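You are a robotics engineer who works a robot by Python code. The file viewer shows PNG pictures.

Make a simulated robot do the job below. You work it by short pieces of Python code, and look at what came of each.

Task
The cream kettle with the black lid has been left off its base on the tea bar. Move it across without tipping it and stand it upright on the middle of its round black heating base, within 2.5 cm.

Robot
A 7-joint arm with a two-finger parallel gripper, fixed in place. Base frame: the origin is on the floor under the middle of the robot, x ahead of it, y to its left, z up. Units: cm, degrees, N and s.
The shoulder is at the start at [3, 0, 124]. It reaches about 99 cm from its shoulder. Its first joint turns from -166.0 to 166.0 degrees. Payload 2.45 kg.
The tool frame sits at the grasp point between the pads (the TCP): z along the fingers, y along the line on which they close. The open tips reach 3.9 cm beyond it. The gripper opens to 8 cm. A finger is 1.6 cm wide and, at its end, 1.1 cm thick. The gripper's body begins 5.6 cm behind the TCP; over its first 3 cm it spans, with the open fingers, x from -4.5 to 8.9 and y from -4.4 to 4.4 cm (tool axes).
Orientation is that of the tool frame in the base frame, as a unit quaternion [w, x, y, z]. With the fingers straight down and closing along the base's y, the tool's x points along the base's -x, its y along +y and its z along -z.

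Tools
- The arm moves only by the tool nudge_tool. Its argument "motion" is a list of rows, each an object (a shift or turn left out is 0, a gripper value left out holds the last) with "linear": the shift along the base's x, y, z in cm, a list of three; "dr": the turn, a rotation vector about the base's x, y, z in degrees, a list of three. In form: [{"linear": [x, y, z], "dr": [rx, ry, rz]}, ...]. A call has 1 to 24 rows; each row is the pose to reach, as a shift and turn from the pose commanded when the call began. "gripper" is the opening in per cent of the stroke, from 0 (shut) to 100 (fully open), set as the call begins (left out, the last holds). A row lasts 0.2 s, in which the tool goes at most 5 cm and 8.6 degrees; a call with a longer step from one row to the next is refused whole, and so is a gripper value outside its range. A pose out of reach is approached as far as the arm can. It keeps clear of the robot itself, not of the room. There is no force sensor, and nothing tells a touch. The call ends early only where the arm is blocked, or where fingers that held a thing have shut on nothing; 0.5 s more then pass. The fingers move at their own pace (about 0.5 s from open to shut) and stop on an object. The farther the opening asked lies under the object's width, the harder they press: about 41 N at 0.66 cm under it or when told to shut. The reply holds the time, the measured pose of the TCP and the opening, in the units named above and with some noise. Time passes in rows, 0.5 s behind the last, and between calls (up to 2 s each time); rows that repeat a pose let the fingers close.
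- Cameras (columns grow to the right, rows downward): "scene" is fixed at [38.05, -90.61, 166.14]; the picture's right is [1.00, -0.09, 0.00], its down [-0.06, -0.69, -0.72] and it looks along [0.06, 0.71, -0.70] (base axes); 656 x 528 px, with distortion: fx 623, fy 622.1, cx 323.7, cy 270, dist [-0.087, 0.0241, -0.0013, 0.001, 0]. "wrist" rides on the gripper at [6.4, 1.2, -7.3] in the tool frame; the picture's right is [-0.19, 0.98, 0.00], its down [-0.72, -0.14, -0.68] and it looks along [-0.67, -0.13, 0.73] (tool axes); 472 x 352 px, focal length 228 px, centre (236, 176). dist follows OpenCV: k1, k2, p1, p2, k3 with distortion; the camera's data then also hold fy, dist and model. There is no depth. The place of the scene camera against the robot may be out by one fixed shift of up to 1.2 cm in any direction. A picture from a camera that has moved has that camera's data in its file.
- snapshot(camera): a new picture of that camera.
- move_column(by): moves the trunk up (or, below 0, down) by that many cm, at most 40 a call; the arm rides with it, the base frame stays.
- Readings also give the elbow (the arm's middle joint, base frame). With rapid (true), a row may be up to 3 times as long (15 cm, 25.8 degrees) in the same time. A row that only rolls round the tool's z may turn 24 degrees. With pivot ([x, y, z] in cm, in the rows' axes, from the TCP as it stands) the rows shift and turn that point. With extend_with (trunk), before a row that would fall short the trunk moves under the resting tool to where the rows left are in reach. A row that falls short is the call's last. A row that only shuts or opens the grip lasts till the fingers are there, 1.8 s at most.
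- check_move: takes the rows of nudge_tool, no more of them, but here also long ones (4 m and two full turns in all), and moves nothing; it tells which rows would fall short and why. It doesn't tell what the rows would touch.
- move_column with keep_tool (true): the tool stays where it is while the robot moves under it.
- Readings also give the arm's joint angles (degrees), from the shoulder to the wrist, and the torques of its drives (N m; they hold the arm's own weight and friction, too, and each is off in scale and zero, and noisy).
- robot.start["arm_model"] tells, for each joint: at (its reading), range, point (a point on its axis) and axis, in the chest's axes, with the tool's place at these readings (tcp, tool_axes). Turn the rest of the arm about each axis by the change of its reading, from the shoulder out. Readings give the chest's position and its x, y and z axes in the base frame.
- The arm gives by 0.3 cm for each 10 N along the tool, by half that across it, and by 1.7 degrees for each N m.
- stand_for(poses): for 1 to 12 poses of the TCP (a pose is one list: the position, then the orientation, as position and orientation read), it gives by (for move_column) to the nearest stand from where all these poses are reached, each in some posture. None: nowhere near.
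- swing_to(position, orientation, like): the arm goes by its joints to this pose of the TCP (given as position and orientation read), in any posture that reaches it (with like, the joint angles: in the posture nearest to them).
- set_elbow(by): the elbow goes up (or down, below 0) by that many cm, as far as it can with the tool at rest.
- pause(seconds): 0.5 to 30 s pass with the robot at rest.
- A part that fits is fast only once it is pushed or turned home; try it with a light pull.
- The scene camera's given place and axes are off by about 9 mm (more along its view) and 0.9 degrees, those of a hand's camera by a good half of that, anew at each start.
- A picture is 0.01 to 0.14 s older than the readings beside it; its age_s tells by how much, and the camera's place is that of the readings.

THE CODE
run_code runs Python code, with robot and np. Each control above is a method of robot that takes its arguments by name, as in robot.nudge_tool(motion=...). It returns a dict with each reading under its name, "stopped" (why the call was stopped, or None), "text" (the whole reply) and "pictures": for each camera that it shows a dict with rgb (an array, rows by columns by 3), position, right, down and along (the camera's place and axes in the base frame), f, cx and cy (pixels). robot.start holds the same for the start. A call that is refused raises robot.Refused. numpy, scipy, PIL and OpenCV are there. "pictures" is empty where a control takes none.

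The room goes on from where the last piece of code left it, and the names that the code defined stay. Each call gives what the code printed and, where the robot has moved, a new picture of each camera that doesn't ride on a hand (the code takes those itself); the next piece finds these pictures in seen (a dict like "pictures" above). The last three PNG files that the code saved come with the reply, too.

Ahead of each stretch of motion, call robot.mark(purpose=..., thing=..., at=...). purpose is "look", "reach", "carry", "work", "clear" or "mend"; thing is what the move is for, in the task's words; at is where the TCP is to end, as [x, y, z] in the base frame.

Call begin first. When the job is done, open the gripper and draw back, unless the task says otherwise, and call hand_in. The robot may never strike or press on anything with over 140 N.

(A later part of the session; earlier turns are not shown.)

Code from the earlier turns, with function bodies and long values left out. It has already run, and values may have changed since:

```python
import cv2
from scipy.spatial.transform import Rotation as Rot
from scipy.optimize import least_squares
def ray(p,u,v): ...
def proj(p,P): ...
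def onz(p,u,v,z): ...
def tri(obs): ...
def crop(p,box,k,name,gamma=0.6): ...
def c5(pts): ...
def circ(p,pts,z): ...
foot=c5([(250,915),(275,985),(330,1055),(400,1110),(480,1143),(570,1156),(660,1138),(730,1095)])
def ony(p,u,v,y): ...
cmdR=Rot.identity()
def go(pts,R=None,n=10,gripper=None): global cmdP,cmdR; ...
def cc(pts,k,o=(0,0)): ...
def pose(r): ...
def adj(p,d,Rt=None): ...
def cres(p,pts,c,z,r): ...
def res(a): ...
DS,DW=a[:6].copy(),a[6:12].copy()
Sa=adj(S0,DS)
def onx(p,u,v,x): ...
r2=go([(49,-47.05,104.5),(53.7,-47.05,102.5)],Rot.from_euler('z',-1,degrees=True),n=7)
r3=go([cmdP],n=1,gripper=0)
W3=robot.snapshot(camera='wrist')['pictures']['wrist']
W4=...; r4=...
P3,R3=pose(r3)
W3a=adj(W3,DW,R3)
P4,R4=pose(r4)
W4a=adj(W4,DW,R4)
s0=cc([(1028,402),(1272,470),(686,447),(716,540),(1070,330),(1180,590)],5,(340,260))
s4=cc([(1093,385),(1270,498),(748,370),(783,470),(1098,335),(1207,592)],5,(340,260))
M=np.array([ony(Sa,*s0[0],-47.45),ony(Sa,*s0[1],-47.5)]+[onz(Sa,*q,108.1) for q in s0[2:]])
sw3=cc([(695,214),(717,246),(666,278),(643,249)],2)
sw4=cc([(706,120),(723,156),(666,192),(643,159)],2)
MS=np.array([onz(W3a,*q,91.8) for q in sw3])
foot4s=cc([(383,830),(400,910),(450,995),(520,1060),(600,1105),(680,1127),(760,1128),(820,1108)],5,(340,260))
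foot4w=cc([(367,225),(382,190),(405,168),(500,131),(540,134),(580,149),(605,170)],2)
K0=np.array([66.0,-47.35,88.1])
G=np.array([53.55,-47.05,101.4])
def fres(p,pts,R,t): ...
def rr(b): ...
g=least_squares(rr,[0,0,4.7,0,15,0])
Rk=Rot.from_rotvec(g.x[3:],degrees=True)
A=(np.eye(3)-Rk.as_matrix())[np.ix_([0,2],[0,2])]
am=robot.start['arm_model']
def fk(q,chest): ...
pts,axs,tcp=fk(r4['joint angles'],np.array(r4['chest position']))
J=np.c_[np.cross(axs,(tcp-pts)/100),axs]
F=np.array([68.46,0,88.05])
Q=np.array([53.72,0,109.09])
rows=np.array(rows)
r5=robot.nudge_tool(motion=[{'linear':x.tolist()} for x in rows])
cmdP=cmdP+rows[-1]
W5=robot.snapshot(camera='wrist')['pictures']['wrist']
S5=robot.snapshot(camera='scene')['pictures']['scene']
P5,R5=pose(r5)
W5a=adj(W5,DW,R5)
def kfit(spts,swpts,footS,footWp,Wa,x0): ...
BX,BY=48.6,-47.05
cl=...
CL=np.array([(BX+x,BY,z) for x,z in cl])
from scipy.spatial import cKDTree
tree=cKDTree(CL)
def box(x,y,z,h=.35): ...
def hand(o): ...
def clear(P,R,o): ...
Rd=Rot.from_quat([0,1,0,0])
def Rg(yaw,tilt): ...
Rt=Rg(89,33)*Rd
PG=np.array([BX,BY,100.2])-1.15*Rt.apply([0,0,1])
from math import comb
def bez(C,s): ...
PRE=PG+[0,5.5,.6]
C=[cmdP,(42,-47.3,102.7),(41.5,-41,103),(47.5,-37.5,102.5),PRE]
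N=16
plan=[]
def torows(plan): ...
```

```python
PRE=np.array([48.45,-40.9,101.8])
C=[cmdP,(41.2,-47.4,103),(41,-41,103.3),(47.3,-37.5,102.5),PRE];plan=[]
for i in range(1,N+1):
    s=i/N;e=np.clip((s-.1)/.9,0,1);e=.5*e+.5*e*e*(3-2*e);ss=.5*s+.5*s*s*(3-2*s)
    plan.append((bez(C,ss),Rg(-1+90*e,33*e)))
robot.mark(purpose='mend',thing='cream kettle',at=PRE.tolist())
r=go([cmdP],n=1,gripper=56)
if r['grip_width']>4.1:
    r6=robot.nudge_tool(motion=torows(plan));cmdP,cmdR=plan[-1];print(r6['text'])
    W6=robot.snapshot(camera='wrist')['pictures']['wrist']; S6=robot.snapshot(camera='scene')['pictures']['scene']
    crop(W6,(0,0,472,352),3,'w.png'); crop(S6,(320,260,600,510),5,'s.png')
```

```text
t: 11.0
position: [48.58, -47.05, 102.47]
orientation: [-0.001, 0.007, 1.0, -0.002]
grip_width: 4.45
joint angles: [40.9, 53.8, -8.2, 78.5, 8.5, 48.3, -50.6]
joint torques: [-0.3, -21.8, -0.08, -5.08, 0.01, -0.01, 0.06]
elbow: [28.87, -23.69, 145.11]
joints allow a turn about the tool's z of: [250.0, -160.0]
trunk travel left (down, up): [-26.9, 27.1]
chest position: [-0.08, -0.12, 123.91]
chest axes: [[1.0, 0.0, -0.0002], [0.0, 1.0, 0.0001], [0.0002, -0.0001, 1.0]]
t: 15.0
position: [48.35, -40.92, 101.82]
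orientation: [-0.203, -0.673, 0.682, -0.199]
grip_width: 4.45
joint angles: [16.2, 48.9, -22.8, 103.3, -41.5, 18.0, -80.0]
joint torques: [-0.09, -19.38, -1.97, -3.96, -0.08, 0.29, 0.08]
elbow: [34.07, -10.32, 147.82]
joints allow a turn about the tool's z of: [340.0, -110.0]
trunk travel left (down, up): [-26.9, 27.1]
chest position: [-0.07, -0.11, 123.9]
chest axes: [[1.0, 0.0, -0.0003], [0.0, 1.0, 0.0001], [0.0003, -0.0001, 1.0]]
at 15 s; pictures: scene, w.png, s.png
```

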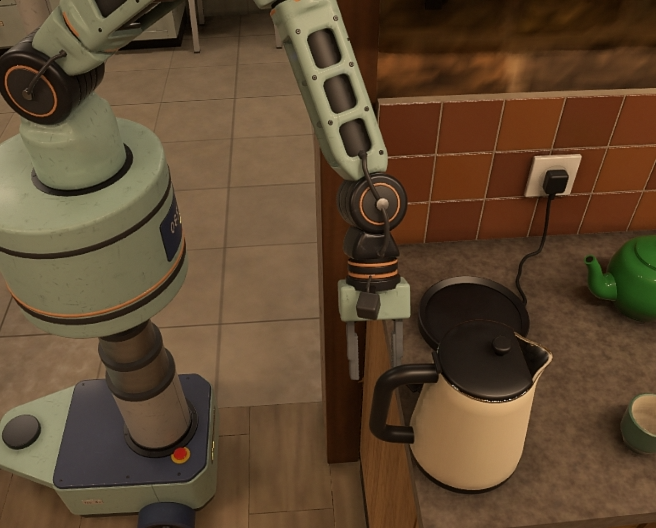

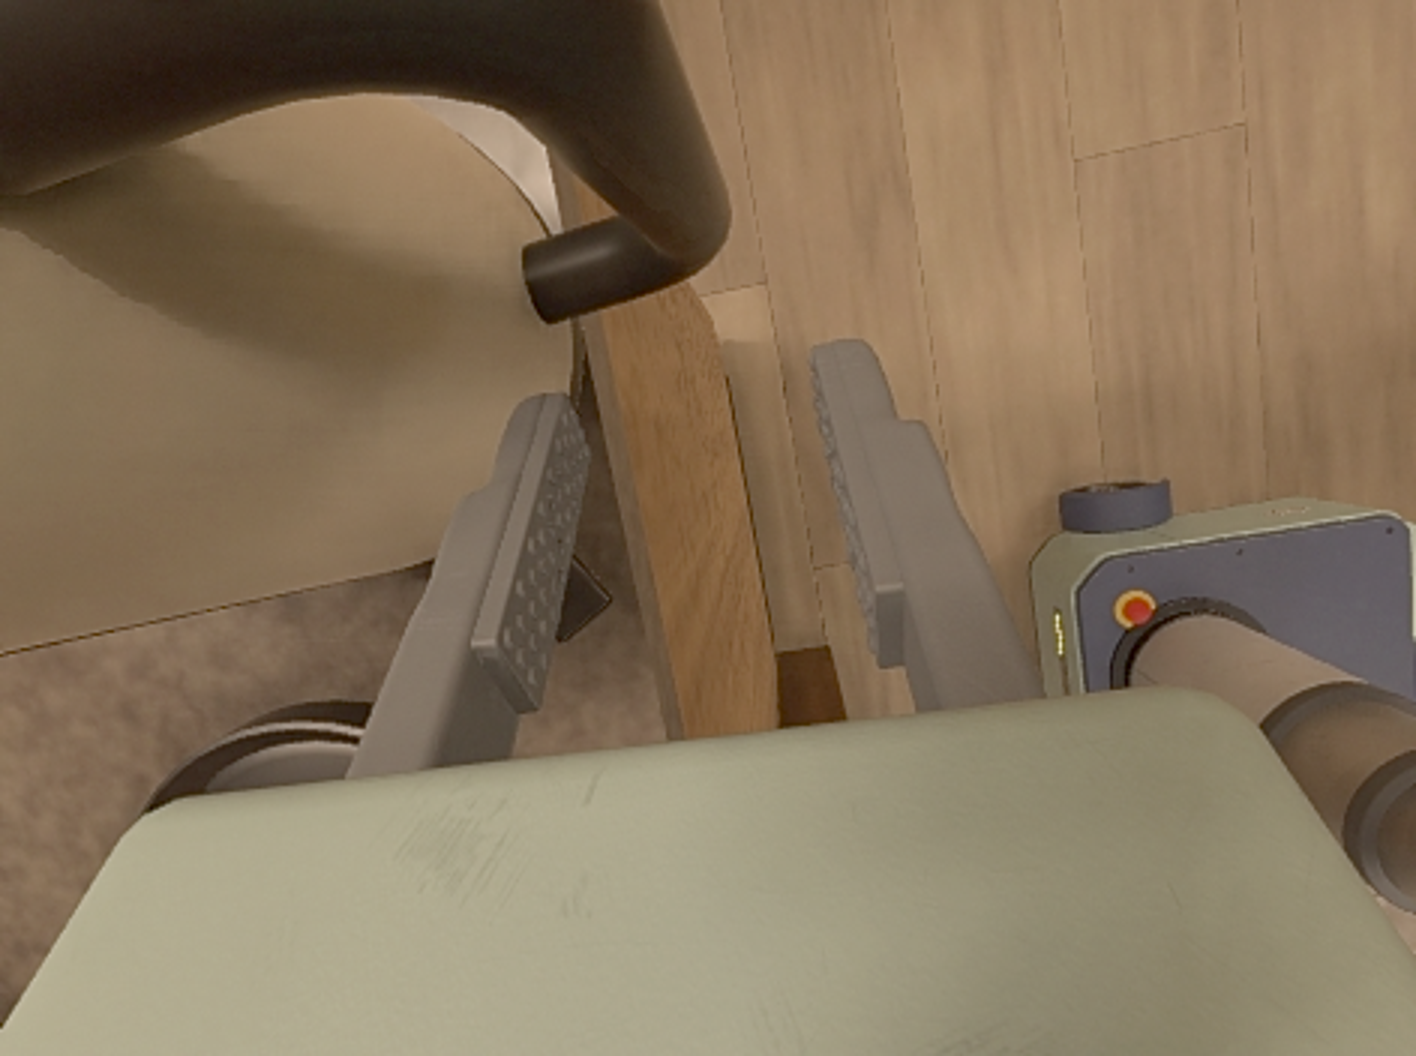

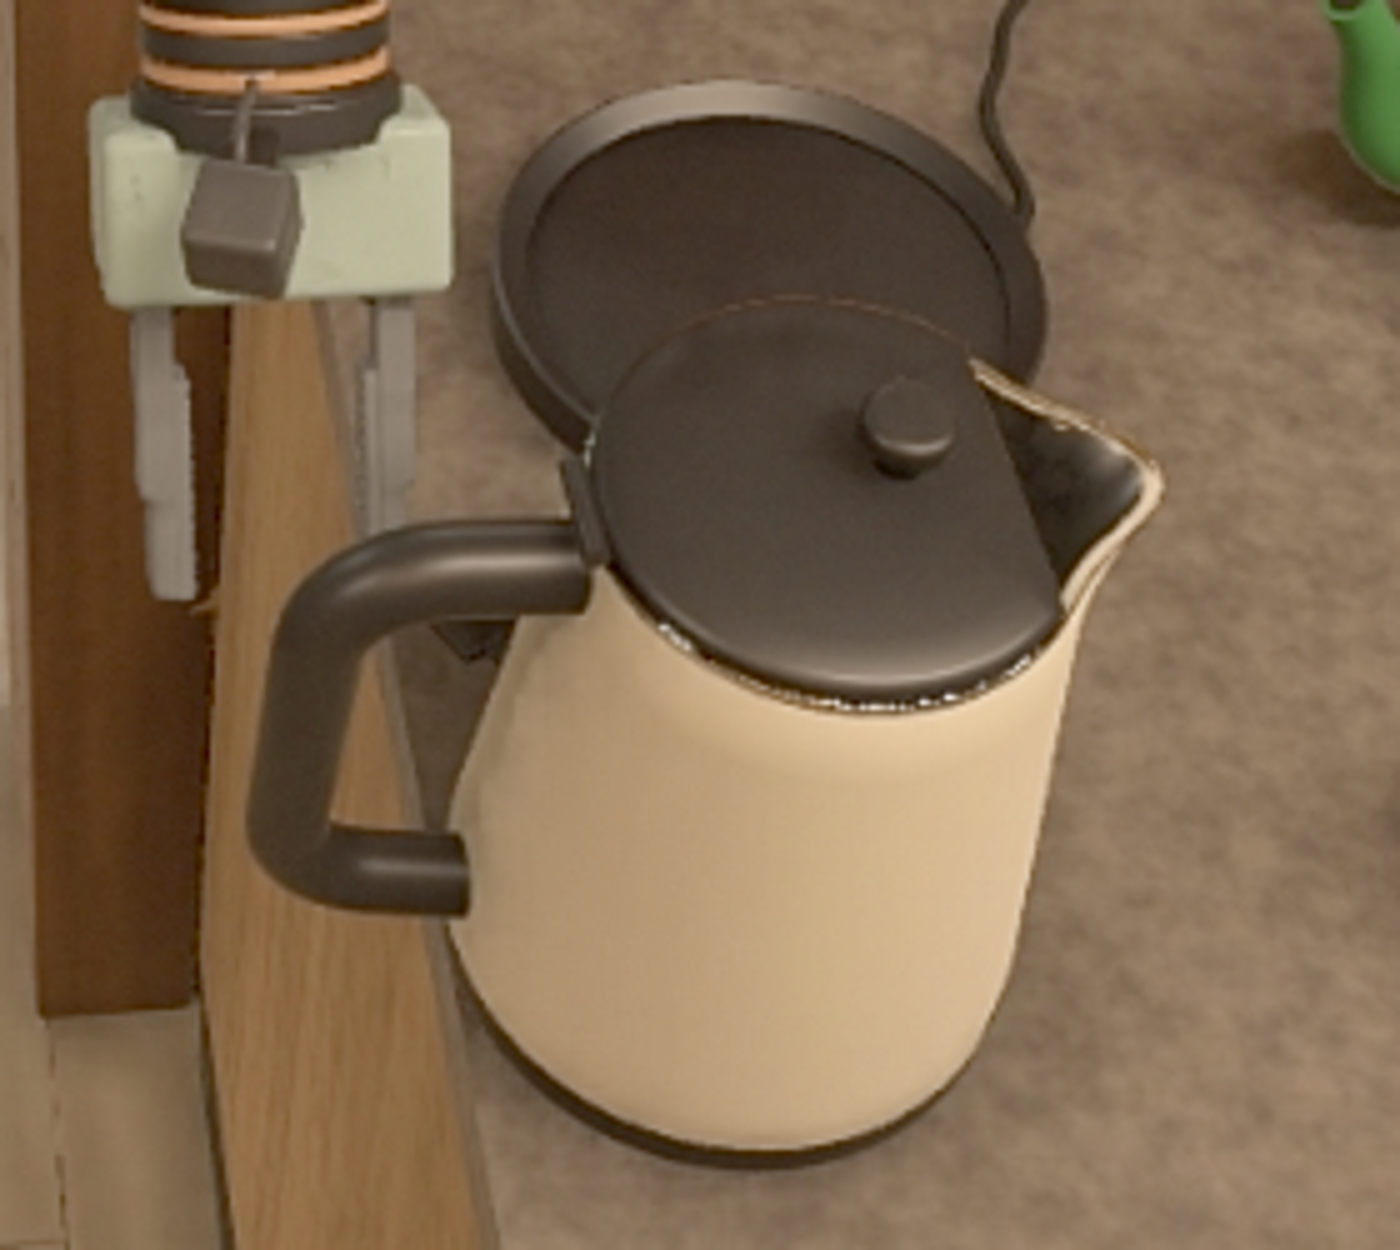

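```python
P6,R6=pose(r6);W6a=adj(W6,DW,R6)
print('left tip predicted',(proj(Sa,P6+R6.apply([0.7,2.75,3.85]))-[320,260]+.5)*5,'seen (175,600)')
def barfit(obs,x0):
    def rr(b):
        o=[]
        for p,pts in obs:
            for u,v in pts:
                d=ray(p,u,v)[:2];d/=np.linalg.norm(d);w_=b[:2]-p['position'][:2];o.append(abs(d[0]*w_[1]-d[1]*w_[0])-b[2])
        return o
    g=least_squares(rr,x0);print(g.x,np.array(g.fun))
barfit([(W6a,cc([(665,20),(690,90),(720,175),(565,160),(590,190),(620,218)],3)),(Sa,cc([(268,680),(250,790),(352,690),(335,790)],5,(320,260)))],[48.4,-47.1,1.15])
print('low attach',tri([(W6a,*cc([(535,285)],3)[0]),(Sa,*cc([(466,873)],5,(320,260))[0])]))
# top bar: tangent rays
def rr(b):
    o=[]
    for p,pts in [(W6a,cc([(20,193),(130,157)],3)),(Sa,cc([(480,520),(550,520),(480,614),(560,613)],5,(320,260)))]:
        for u,v in pts:
            d=ray(p,u,v)[1:];d/=np.linalg.norm(d);w_=b[:2]-p['position'][1:];o.append(abs(d[0]*w_[1]-d[1]*w_[0])-b[2])
    return o
print('top bar y,z,r',least_squares(rr,[-47.1,105.7,1.15]).x)
print('foot',circ(Sa,cc([(452,945),(490,1022),(550,1087),(620,1133),(700,1161),(770,1168),(850,1152),(920,1105)],5,(320,260)),88.1),circ(Sa,foot,88.1))
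base6=cc([(500,250),(515,190),(570,125),(650,90),(730,80),(830,95),(920,135),(990,195),(1030,255),(1047,320),(1035,380),(520,335),(575,408)],5,(320,260))
print('base',circ(Sa,base6,90.0))
crop(S6,(410,265,540,370),10,'s.png',.45)
```

```text
left tip predicted [[178.47 628.45]] seen (175,600)
[ 48.36 -46.85   1.08] [-0.09 -0.02  0.11  0.02  0.03 -0.06 -0.11  0.11  0.07 -0.06]
low attach (array([ 53.33, -47.04,  91.27]), [array([ 0.3, -0.1]), array([ 0.2, -0.1])])
top bar y,z,r [-46.98 105.44   1.12]
foot (array([ 60.84, -47.16,   7.64]), np.float64(0.09)) (array([ 65.99, -47.34,   7.67]), np.float64(0.05))
base (array([ 67.45, -25.38,   8.9 ]), np.float64(0.14))
at 15 s; pictures: s.png
```

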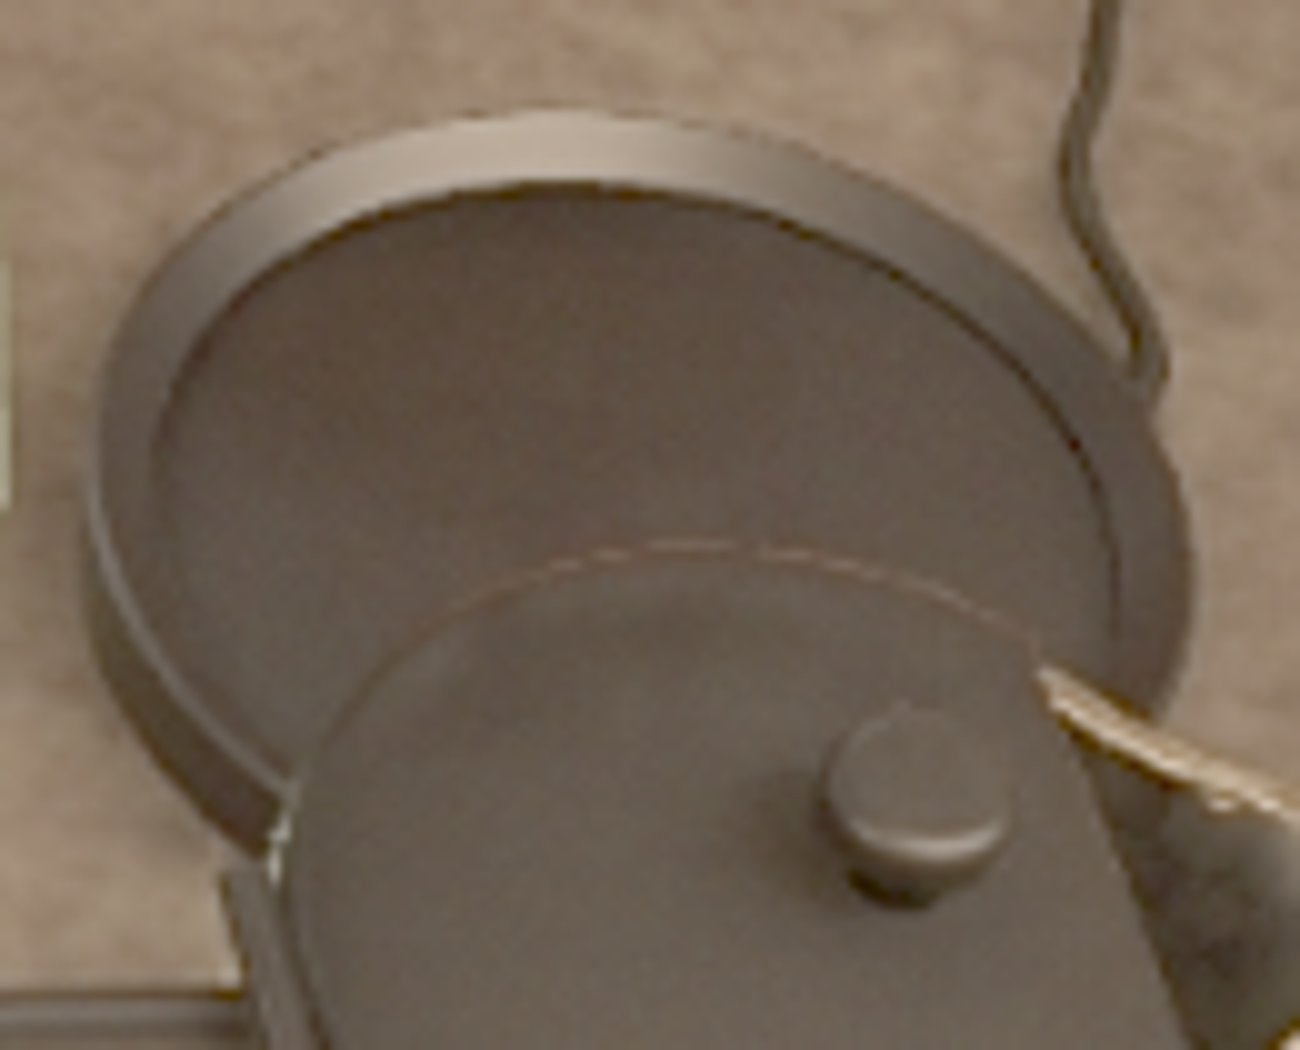

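```python
def intool(Wa,P,R,u,v,x=.69):
    o=R.inv().apply(Wa['position']-P);d=R.inv().apply(ray(Wa,u,v));return o+d*(x-o[0])/d[0]
print([intool(W3a,P3,R3,*q) for q in cc([(390,205),(300,752),(678,145),(745,690)],6,(140,100))])
PG=np.array([48.45,-46.95,100.2])-0.9*Rt.apply([0,0,1])
robot.mark(purpose='mend',thing='cream kettle',at=PG.tolist())
r7=go([PG],n=5)
W7=robot.snapshot(camera='wrist')['pictures']['wrist']; S7=robot.snapshot(camera='scene')['pictures']['scene']
crop(W7,(0,0,472,352),2,'w.png'); crop(S7,(320,260,600,510),5,'s.png')
```

```text
[array([ 0.69, -1.47,  2.4 ]), array([ 0.69, -1.45, -3.41]), array([0.69, 1.12, 2.56]), array([ 0.69,  1.13, -3.37])]
t: 16.5
position: [48.42, -46.54, 101.13]
orientation: [-0.204, -0.673, 0.683, -0.199]
grip_width: 4.45
joint angles: [24.3, 51.6, -18.9, 96.4, -41.3, 19.3, -85.5]
joint torques: [-0.36, -19.56, -1.63, -4.17, -0.23, 0.11, 0.13]
elbow: [33.5, -15.37, 146.33]
joints allow a turn about the tool's z of: [340.0, -110.0]
trunk travel left (down, up): [-26.9, 27.1]
chest position: [0.09, -0.02, 123.89]
chest axes: [[1.0, 0.0, -0.0004], [0.0, 1.0, 0.0001], [0.0004, -0.0001, 1.0]]
at 16 s; pictures: scene, w.png, s.png
```

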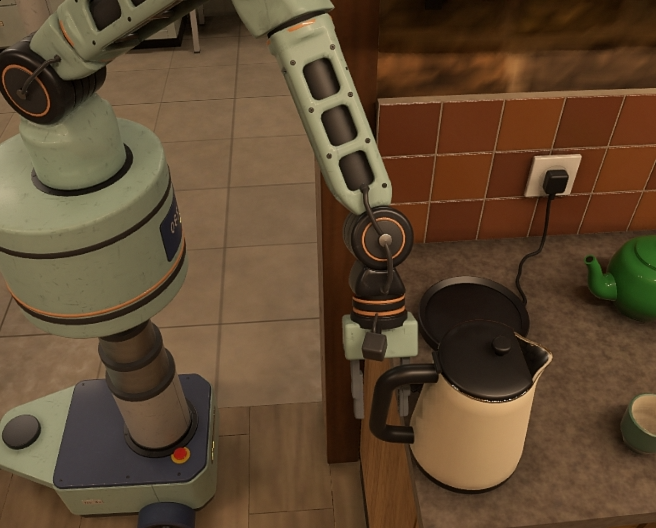

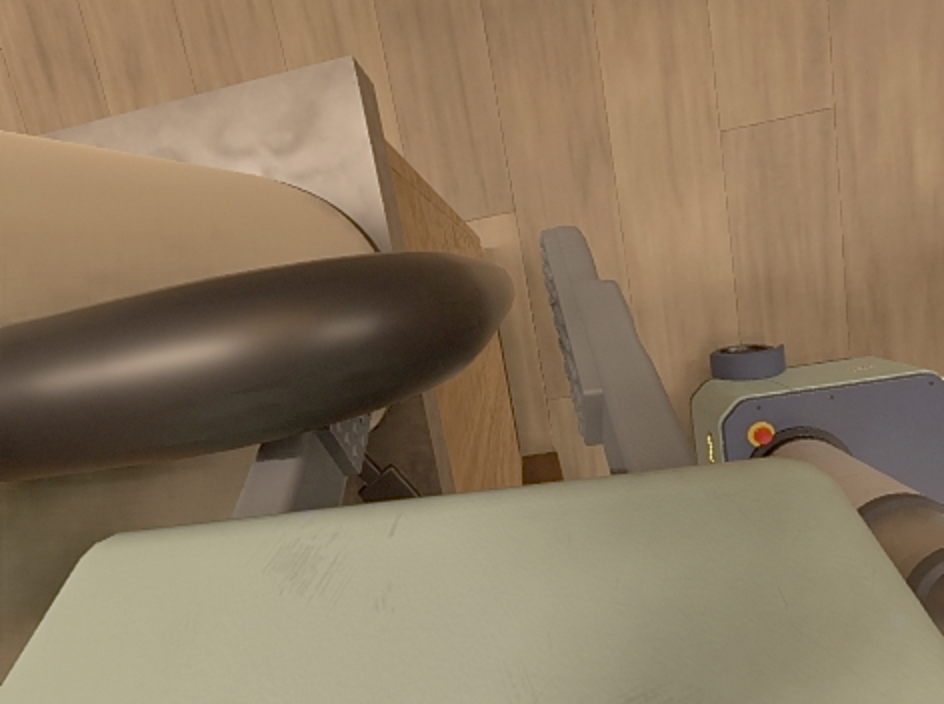

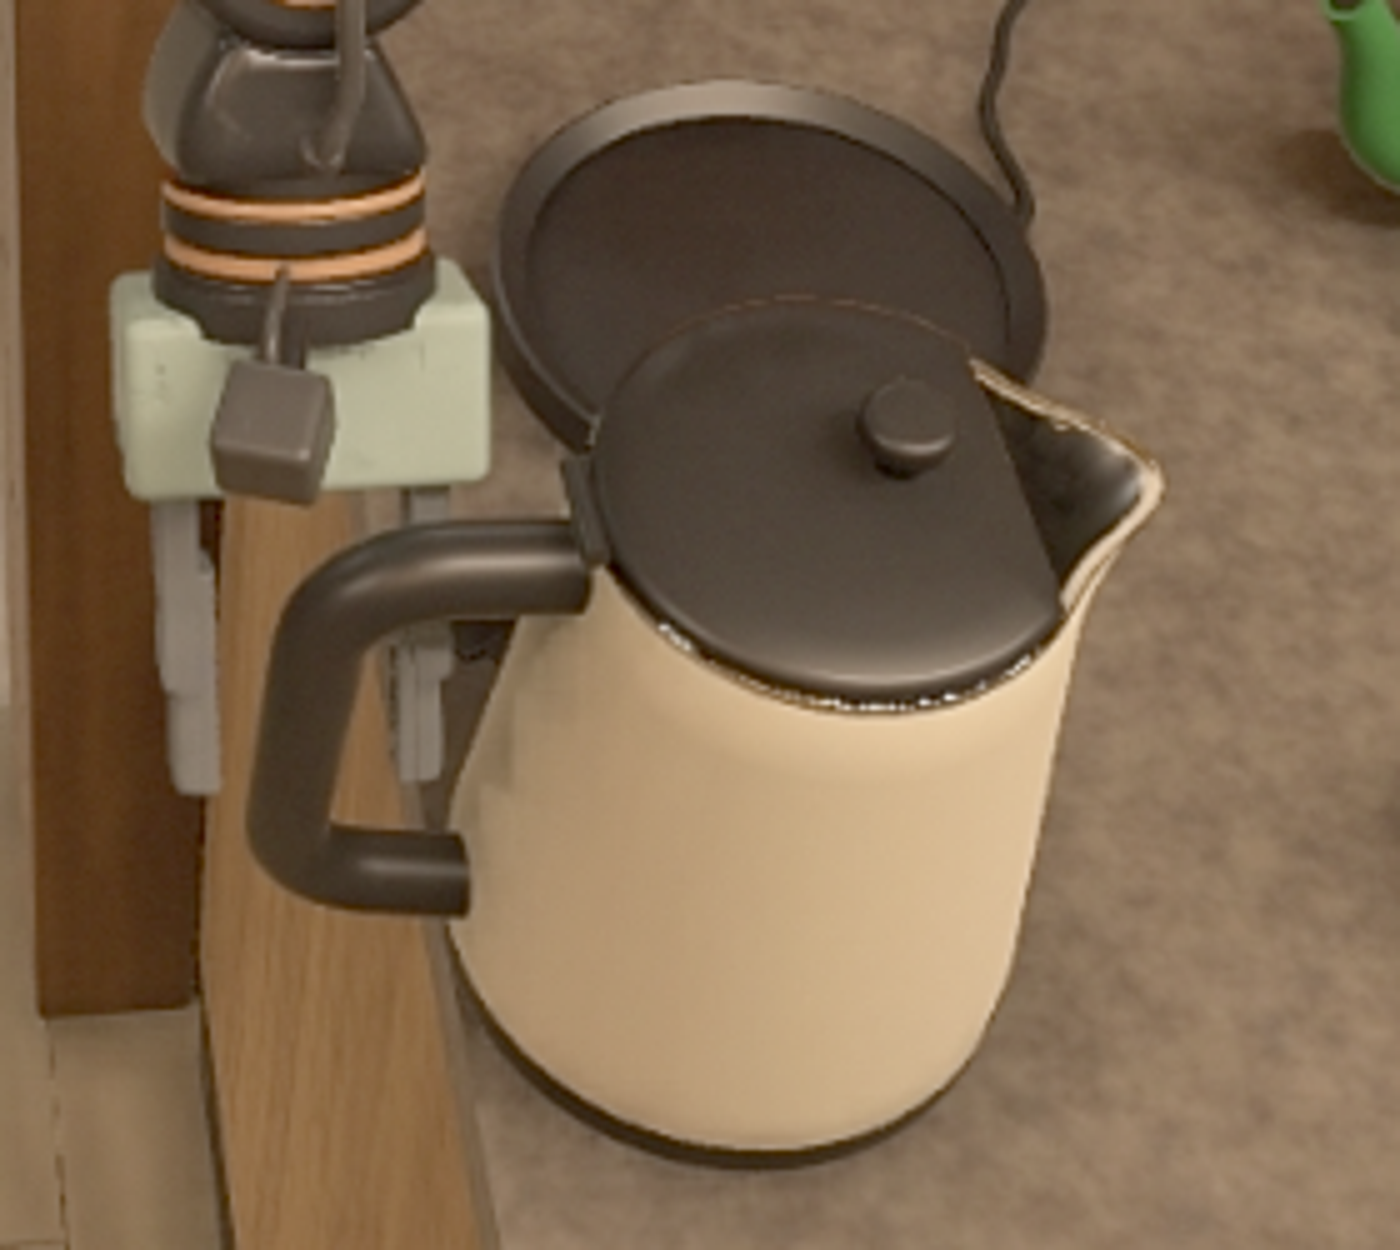

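```python
r8=go([cmdP],n=1,gripper=0)
W8=robot.snapshot(camera='wrist')['pictures']['wrist']; S8=robot.snapshot(camera='scene')['pictures']['scene']
crop(S8,(320,260,600,510),5,'s8.png')
if 1.8<r8['grip_width']<2.8 and not r8['stopped']:
    robot.mark(purpose='carry',thing='cream kettle',at=(cmdP+[.5,0,2]).tolist())
    r9=go([cmdP+[0,0,1.2],cmdP+[.5,0,2]],Rot.from_euler('y',-2,degrees=True)*cmdR,n=5)
    W9=robot.snapshot(camera='wrist')['pictures']['wrist']; S9=robot.snapshot(camera='scene')['pictures']['scene']
    crop(W9,(0,0,472,352),2,'w.png'); crop(S9,(320,260,600,510),5,'s.png')
```

```text
t: 18.3
position: [48.44, -46.48, 100.98]
orientation: [-0.212, -0.676, 0.68, -0.19]
grip_width: 2.4
joint angles: [24.6, 51.8, -18.3, 95.8, -41.2, 20.9, -86.3]
joint torques: [-0.43, -21.87, -2.16, -4.83, -0.04, -0.27, 0.43]
elbow: [33.86, -15.36, 146.1]
joints allow a turn about the tool's z of: [340.0, -110.0]
trunk travel left (down, up): [-26.9, 27.1]
chest position: [0.11, -0.04, 123.89]
chest axes: [[1.0, 0.0, -0.0006], [0.0, 1.0, 0.0003], [0.0006, -0.0003, 1.0]]
t: 20.7
position: [48.93, -46.4, 103.03]
orientation: [-0.193, -0.67, 0.685, -0.21]
grip_width: 2.72
joint angles: [24.6, 49.1, -18.4, 97.2, -41.2, 19.0, -85.6]
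joint torques: [-0.12, -25.8, -3.24, -8.07, 0.09, -1.16, 0.69]
elbow: [32.69, -14.92, 147.52]
joints allow a turn about the tool's z of: [350.0, -100.0]
trunk travel left (down, up): [-26.9, 27.1]
chest position: [0.18, -0.04, 124.02]
chest axes: [[1.0, 0.0, -0.0012], [0.0, 1.0, 0.0007], [0.0012, -0.0007, 1.0]]
at 21 s; pictures: scene, s8.png, w.png, s.png
```

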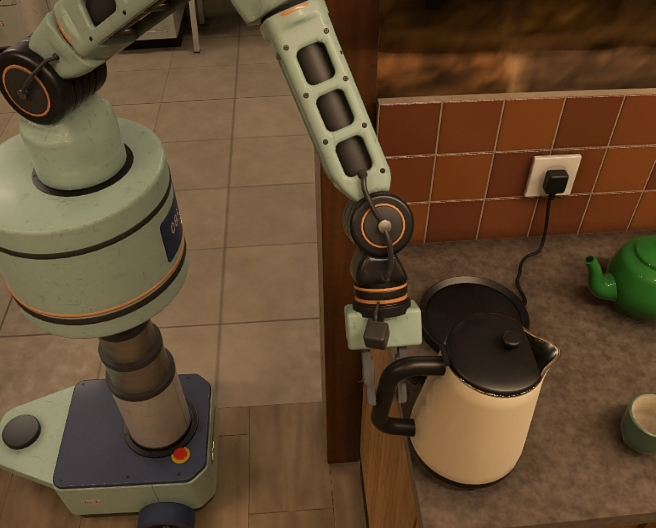

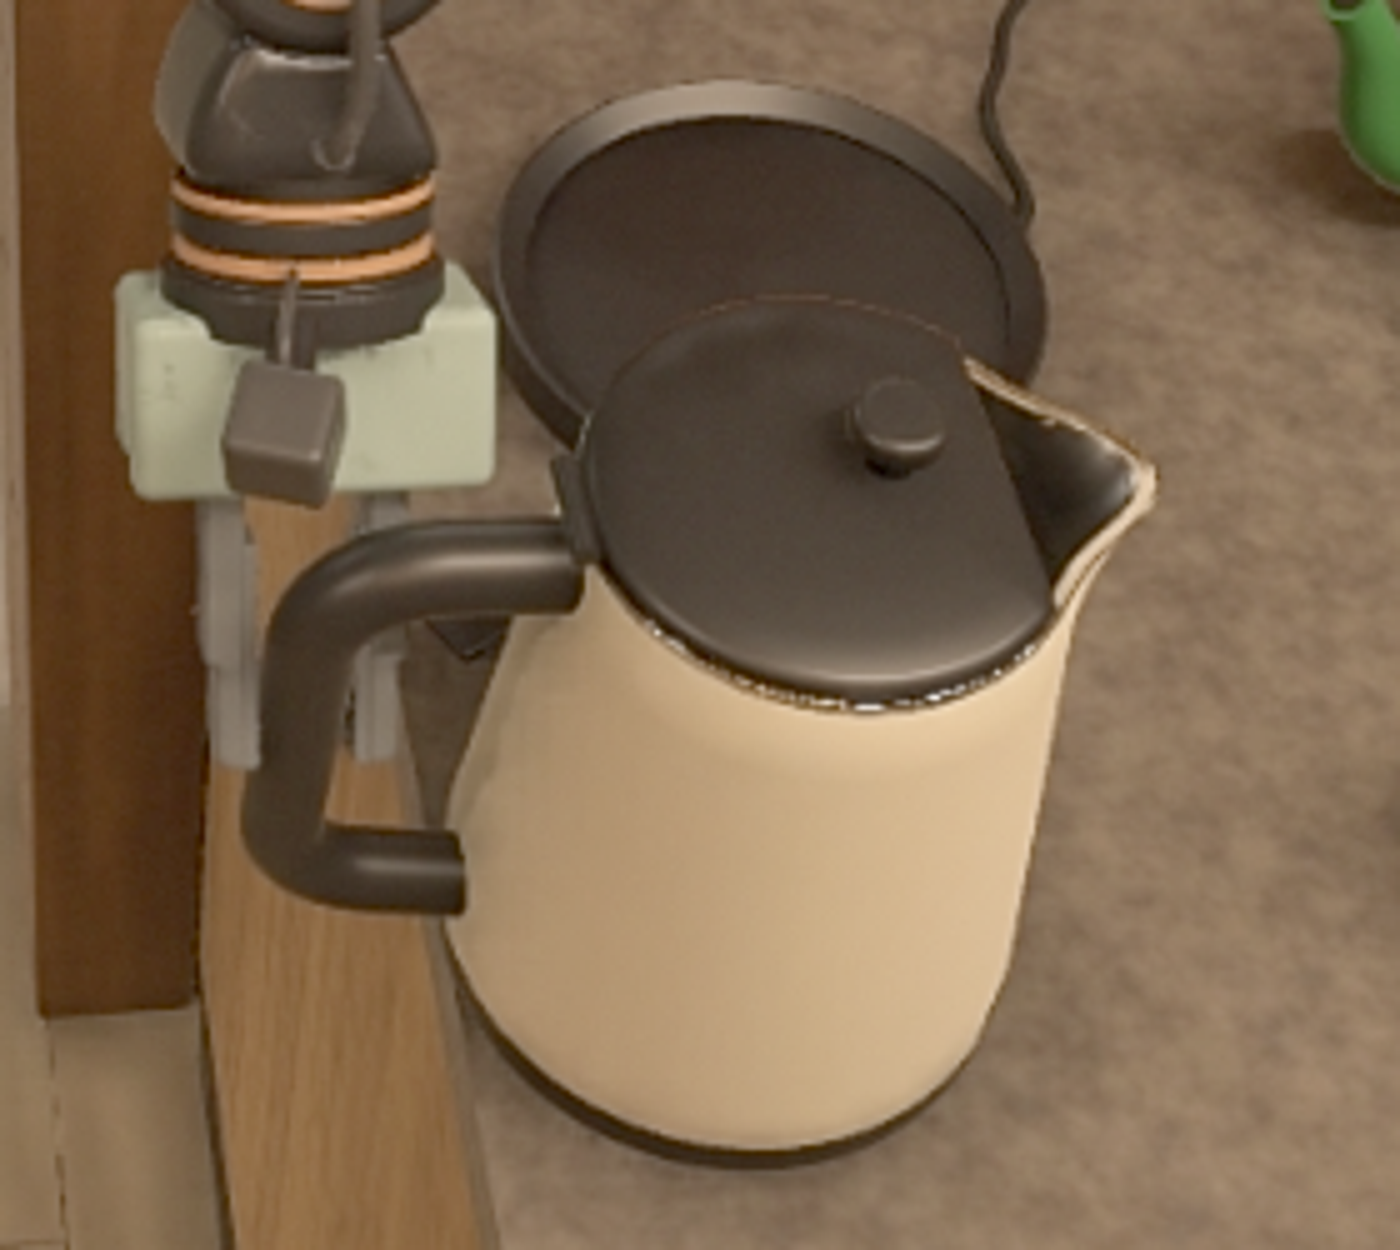

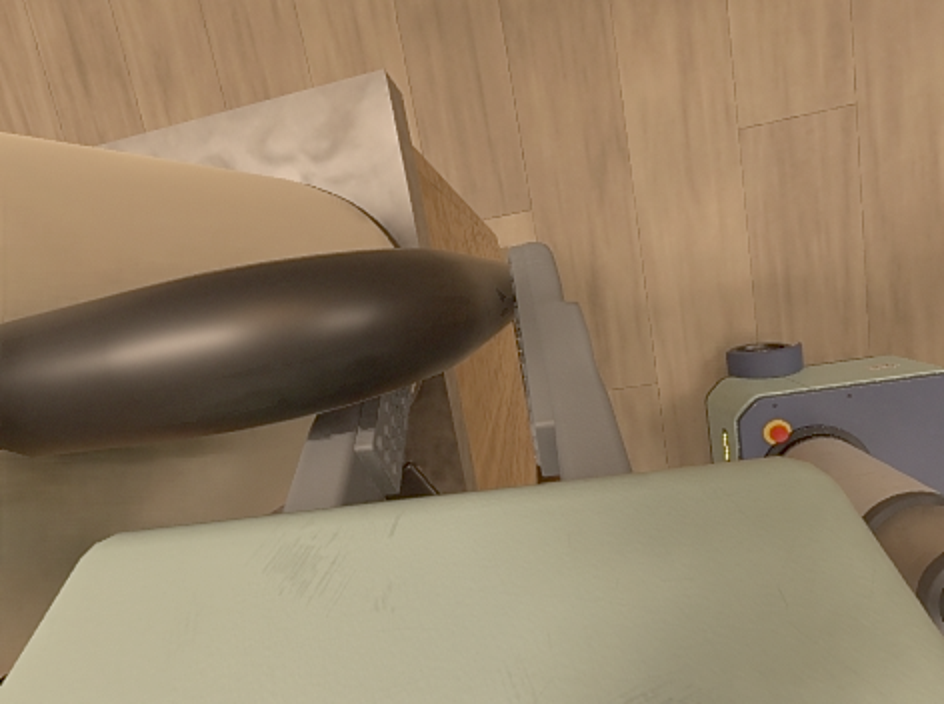

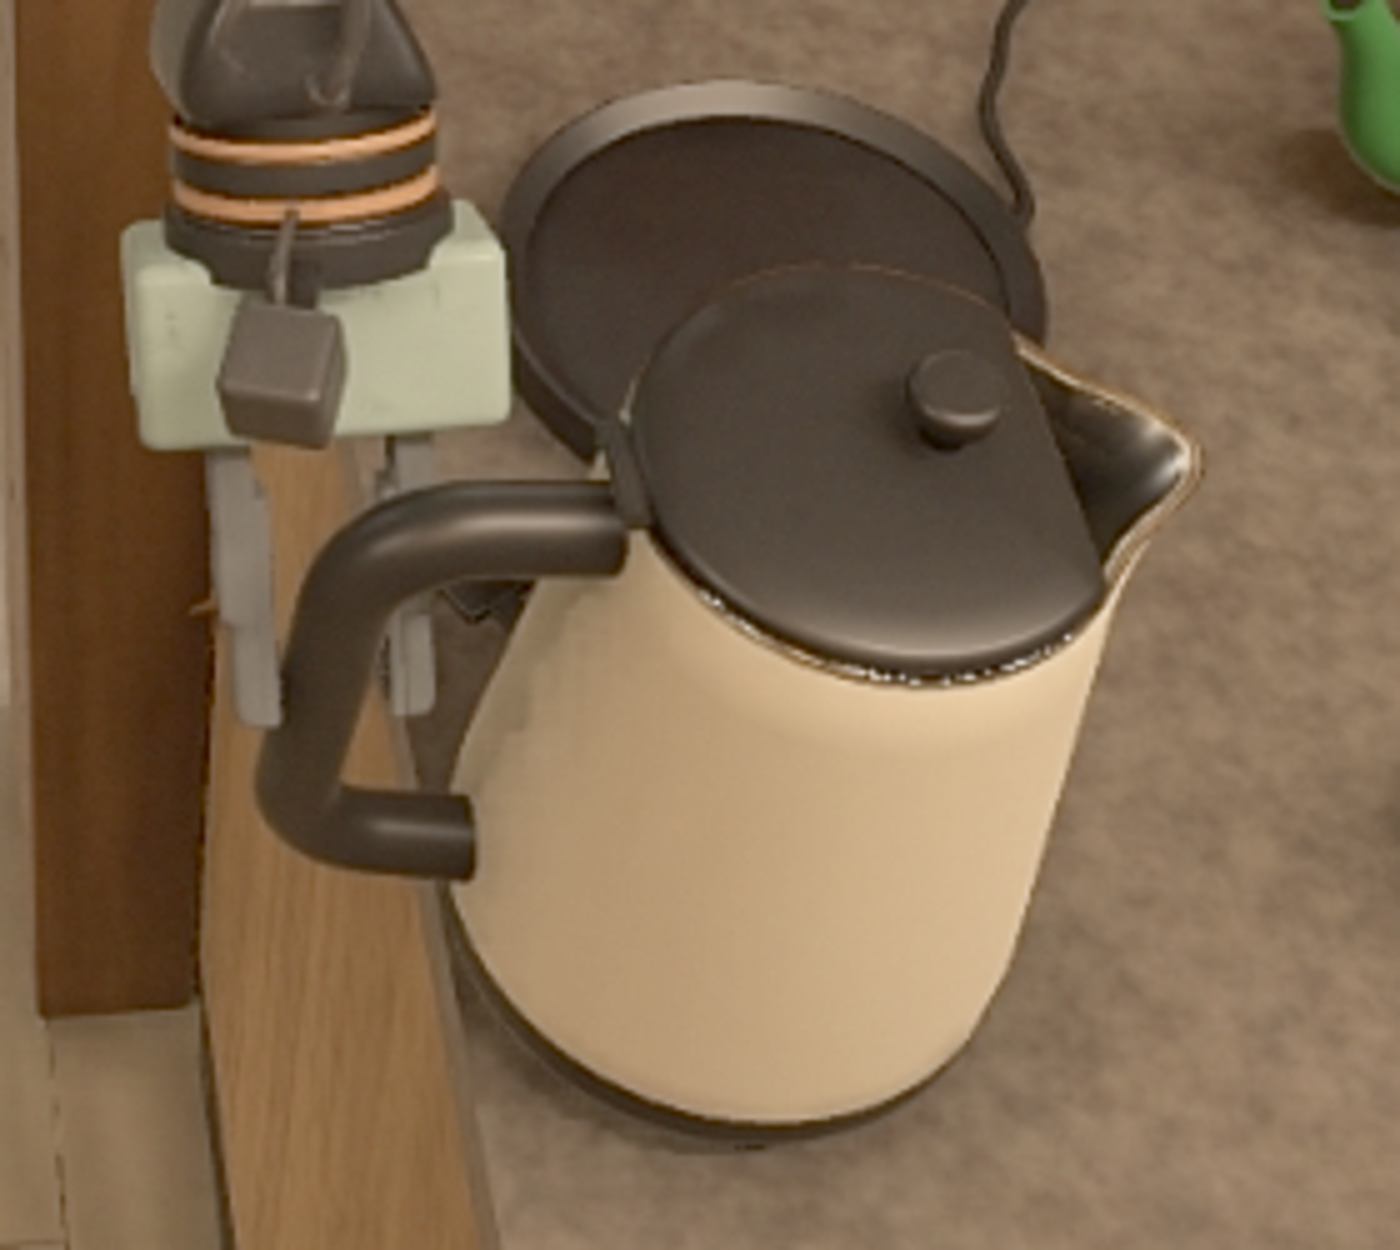

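```python
o5=(320,260)
k7=kfit(cc([(909,413),(1165,483),(572,460),(598,556),(965,342),(1060,606)],5,o5),None,cc([(452,945),(490,1022),(550,1087),(620,1133),(700,1161),(770,1168),(850,1152),(920,1105)],5,o5),None,None,[-5,0,0,0,0,0])
k9=kfit(cc([(956,385),(1203,460),(610,422),(638,522),(1003,312),(1103,578)],5,o5),None,cc([(450,900),(485,980),(545,1050),(620,1100),(700,1130),(780,1139),(860,1125),(930,1080)],5,o5),None,None,[-5,0,2,0,3,0])
Rk=Rot.from_rotvec(k9[3:],degrees=True);print('front foot',Rk.apply(K0+[7.61,0,0]-G)+G+k9[:3])
pts,axs,tcp=fk(r9['joint angles'],np.array(r9['chest position']))
J=np.c_[np.cross(axs,(tcp-pts)/100),axs];d=np.array(r9['joint torques'])-r7['joint torques'];wt=1/np.array([.5,1,.4,.4,.12,.12,.08])
print('Fx,Fz,Ty',np.linalg.lstsq(J[:,[0,2,4]]*wt[:,None],d*wt,rcond=None)[0])
P9,R9=pose(r9);print((R9*pose(r7)[1].inv()).as_rotvec(degrees=True))
S9b=robot.snapshot(camera='scene')['pictures']['scene'];W9b=robot.snapshot(camera='wrist')['pictures']['wrist']
def flow(A,B,pts):
    g=lambda p:cv2.cvtColor(p['rgb'],cv2.COLOR_RGB2GRAY);p0=np.float32(pts).reshape(-1,1,2)
    return (cv2.calcOpticalFlowPyrLK(g(A),g(B),p0,None,winSize=(15,15))[0]-p0)[:,0]
print(flow(S9,S9b,cc([(956,400),(470,830),(620,560)],5,o5)),flow(S9,seen['scene'],cc([(956,400),(470,830),(620,560)],5,o5)))
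crop(S9b,(400,430,540,510),9,'s.png',.5)
```

```text
shift/rot [-5.15  0.16 -0.12  0.09  0.01  0.2 ] max res 0.6 foot centre [ 60.85 -47.12  87.98] bar [ 48.4  -46.89 101.28] axis [ 0.01 -0.09 57.3 ]
shift/rot [-4.71  0.05  1.66  1.11  2.17  0.49] max res 0.92 foot centre [ 60.78 -46.93  89.29] bar [ 48.84 -47.   103.06] axis [ 2.18 -1.1  57.25]
front foot [ 68.39 -46.86  89.01]
Fx,Fz,Ty [ 0.45  9.18 -1.22]
[-0.04 -1.82  0.12]
[[-0.02 -0.  ]
 [-0.   -0.  ]
 [ 0.    0.  ]] [[-0.   -0.01]
 [ 0.    0.02]
 [ 0.    0.01]]
at 21 s; pictures: s.png
```

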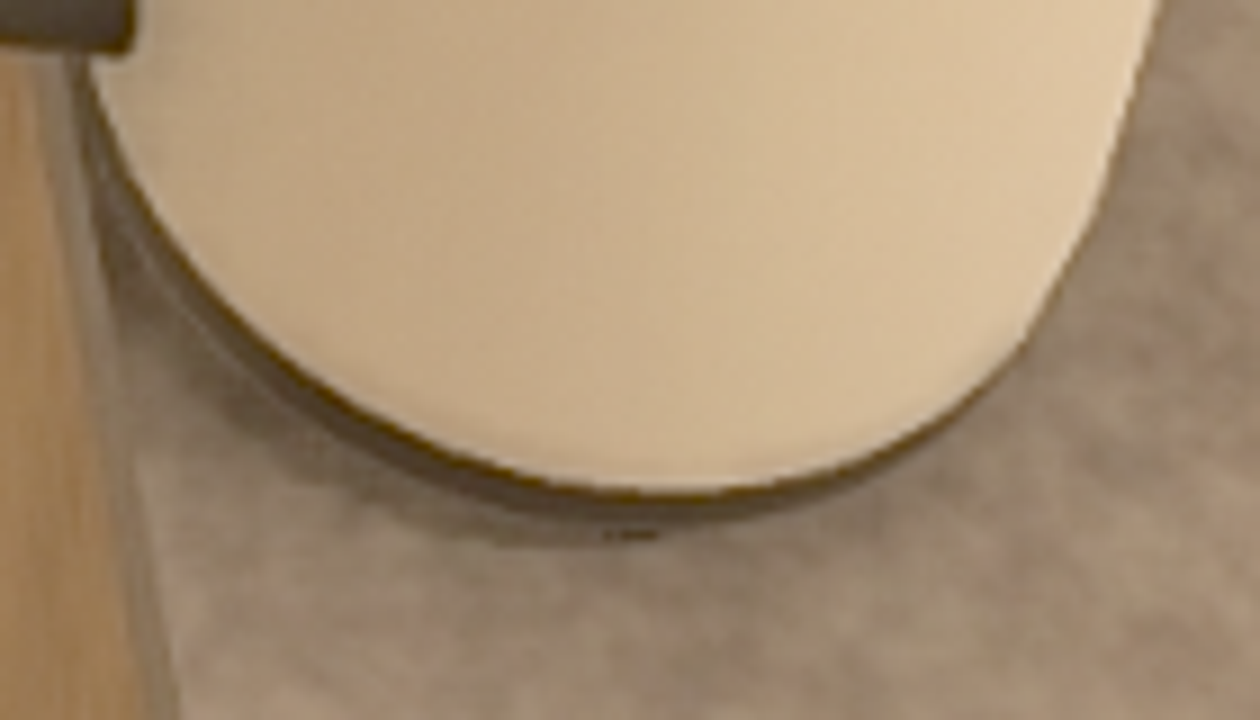

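```python
FC=np.array([60.78,-46.97,89.4]);off=FC-cmdP
C=[FC,(61.1,-45.8,94),(66,-30,93.5),(67.42,-25.38,91.4)];N=16;plan=[]
for i in range(1,N+1):
    s=i/N;e=s*s*(3-2*s);l=min(1,e*3)
    D=Rot.from_euler('z',24*e,degrees=True)*Rot.from_rotvec([-.7*l,-2.3*l,0],degrees=True)
    plan.append((bez(C,e)-D.apply(off),D*cmdR))
rows=torows(plan);t=robot.check_move(motion=rows)['text'];print(t)
if 'every row' in t:
    robot.mark(purpose='carry',thing='cream kettle',at=plan[-1][0].tolist())
    r10=robot.nudge_tool(motion=rows);cmdP,cmdR=plan[-1];print(r10['text'],cmdP)
    W10=robot.snapshot(camera='wrist')['pictures']['wrist']; S10=robot.snapshot(camera='scene')['pictures']['scene']
    crop(W10,(0,0,472,352),3,'w.png'); crop(S10,(360,150,600,380),6,'s.png',.5)
```

```text
every row is in reach
t: 24.3
position: [55.76, -29.75, 104.46]
orientation: [0.132, 0.791, -0.536, 0.263]
grip_width: 2.84
joint angles: [1.2, 44.3, -27.7, 110.2, -49.3, 4.7, -80.7]
joint torques: [0.24, -24.13, -4.36, -7.28, 0.5, -1.04, 0.68]
elbow: [33.93, -2.53, 150.46]
joints allow a turn about the tool's z of: [360.0, -110.0]
trunk travel left (down, up): [-26.9, 27.1]
chest position: [0.14, -0.07, 123.98]
chest axes: [[1.0, 0.0, -0.0012], [0.0, 1.0, 0.0001], [0.0012, -0.0001, 1.0]] [ 55.86 -29.79 104.46]
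at 24 s; pictures: scene, w.png, s.png
```

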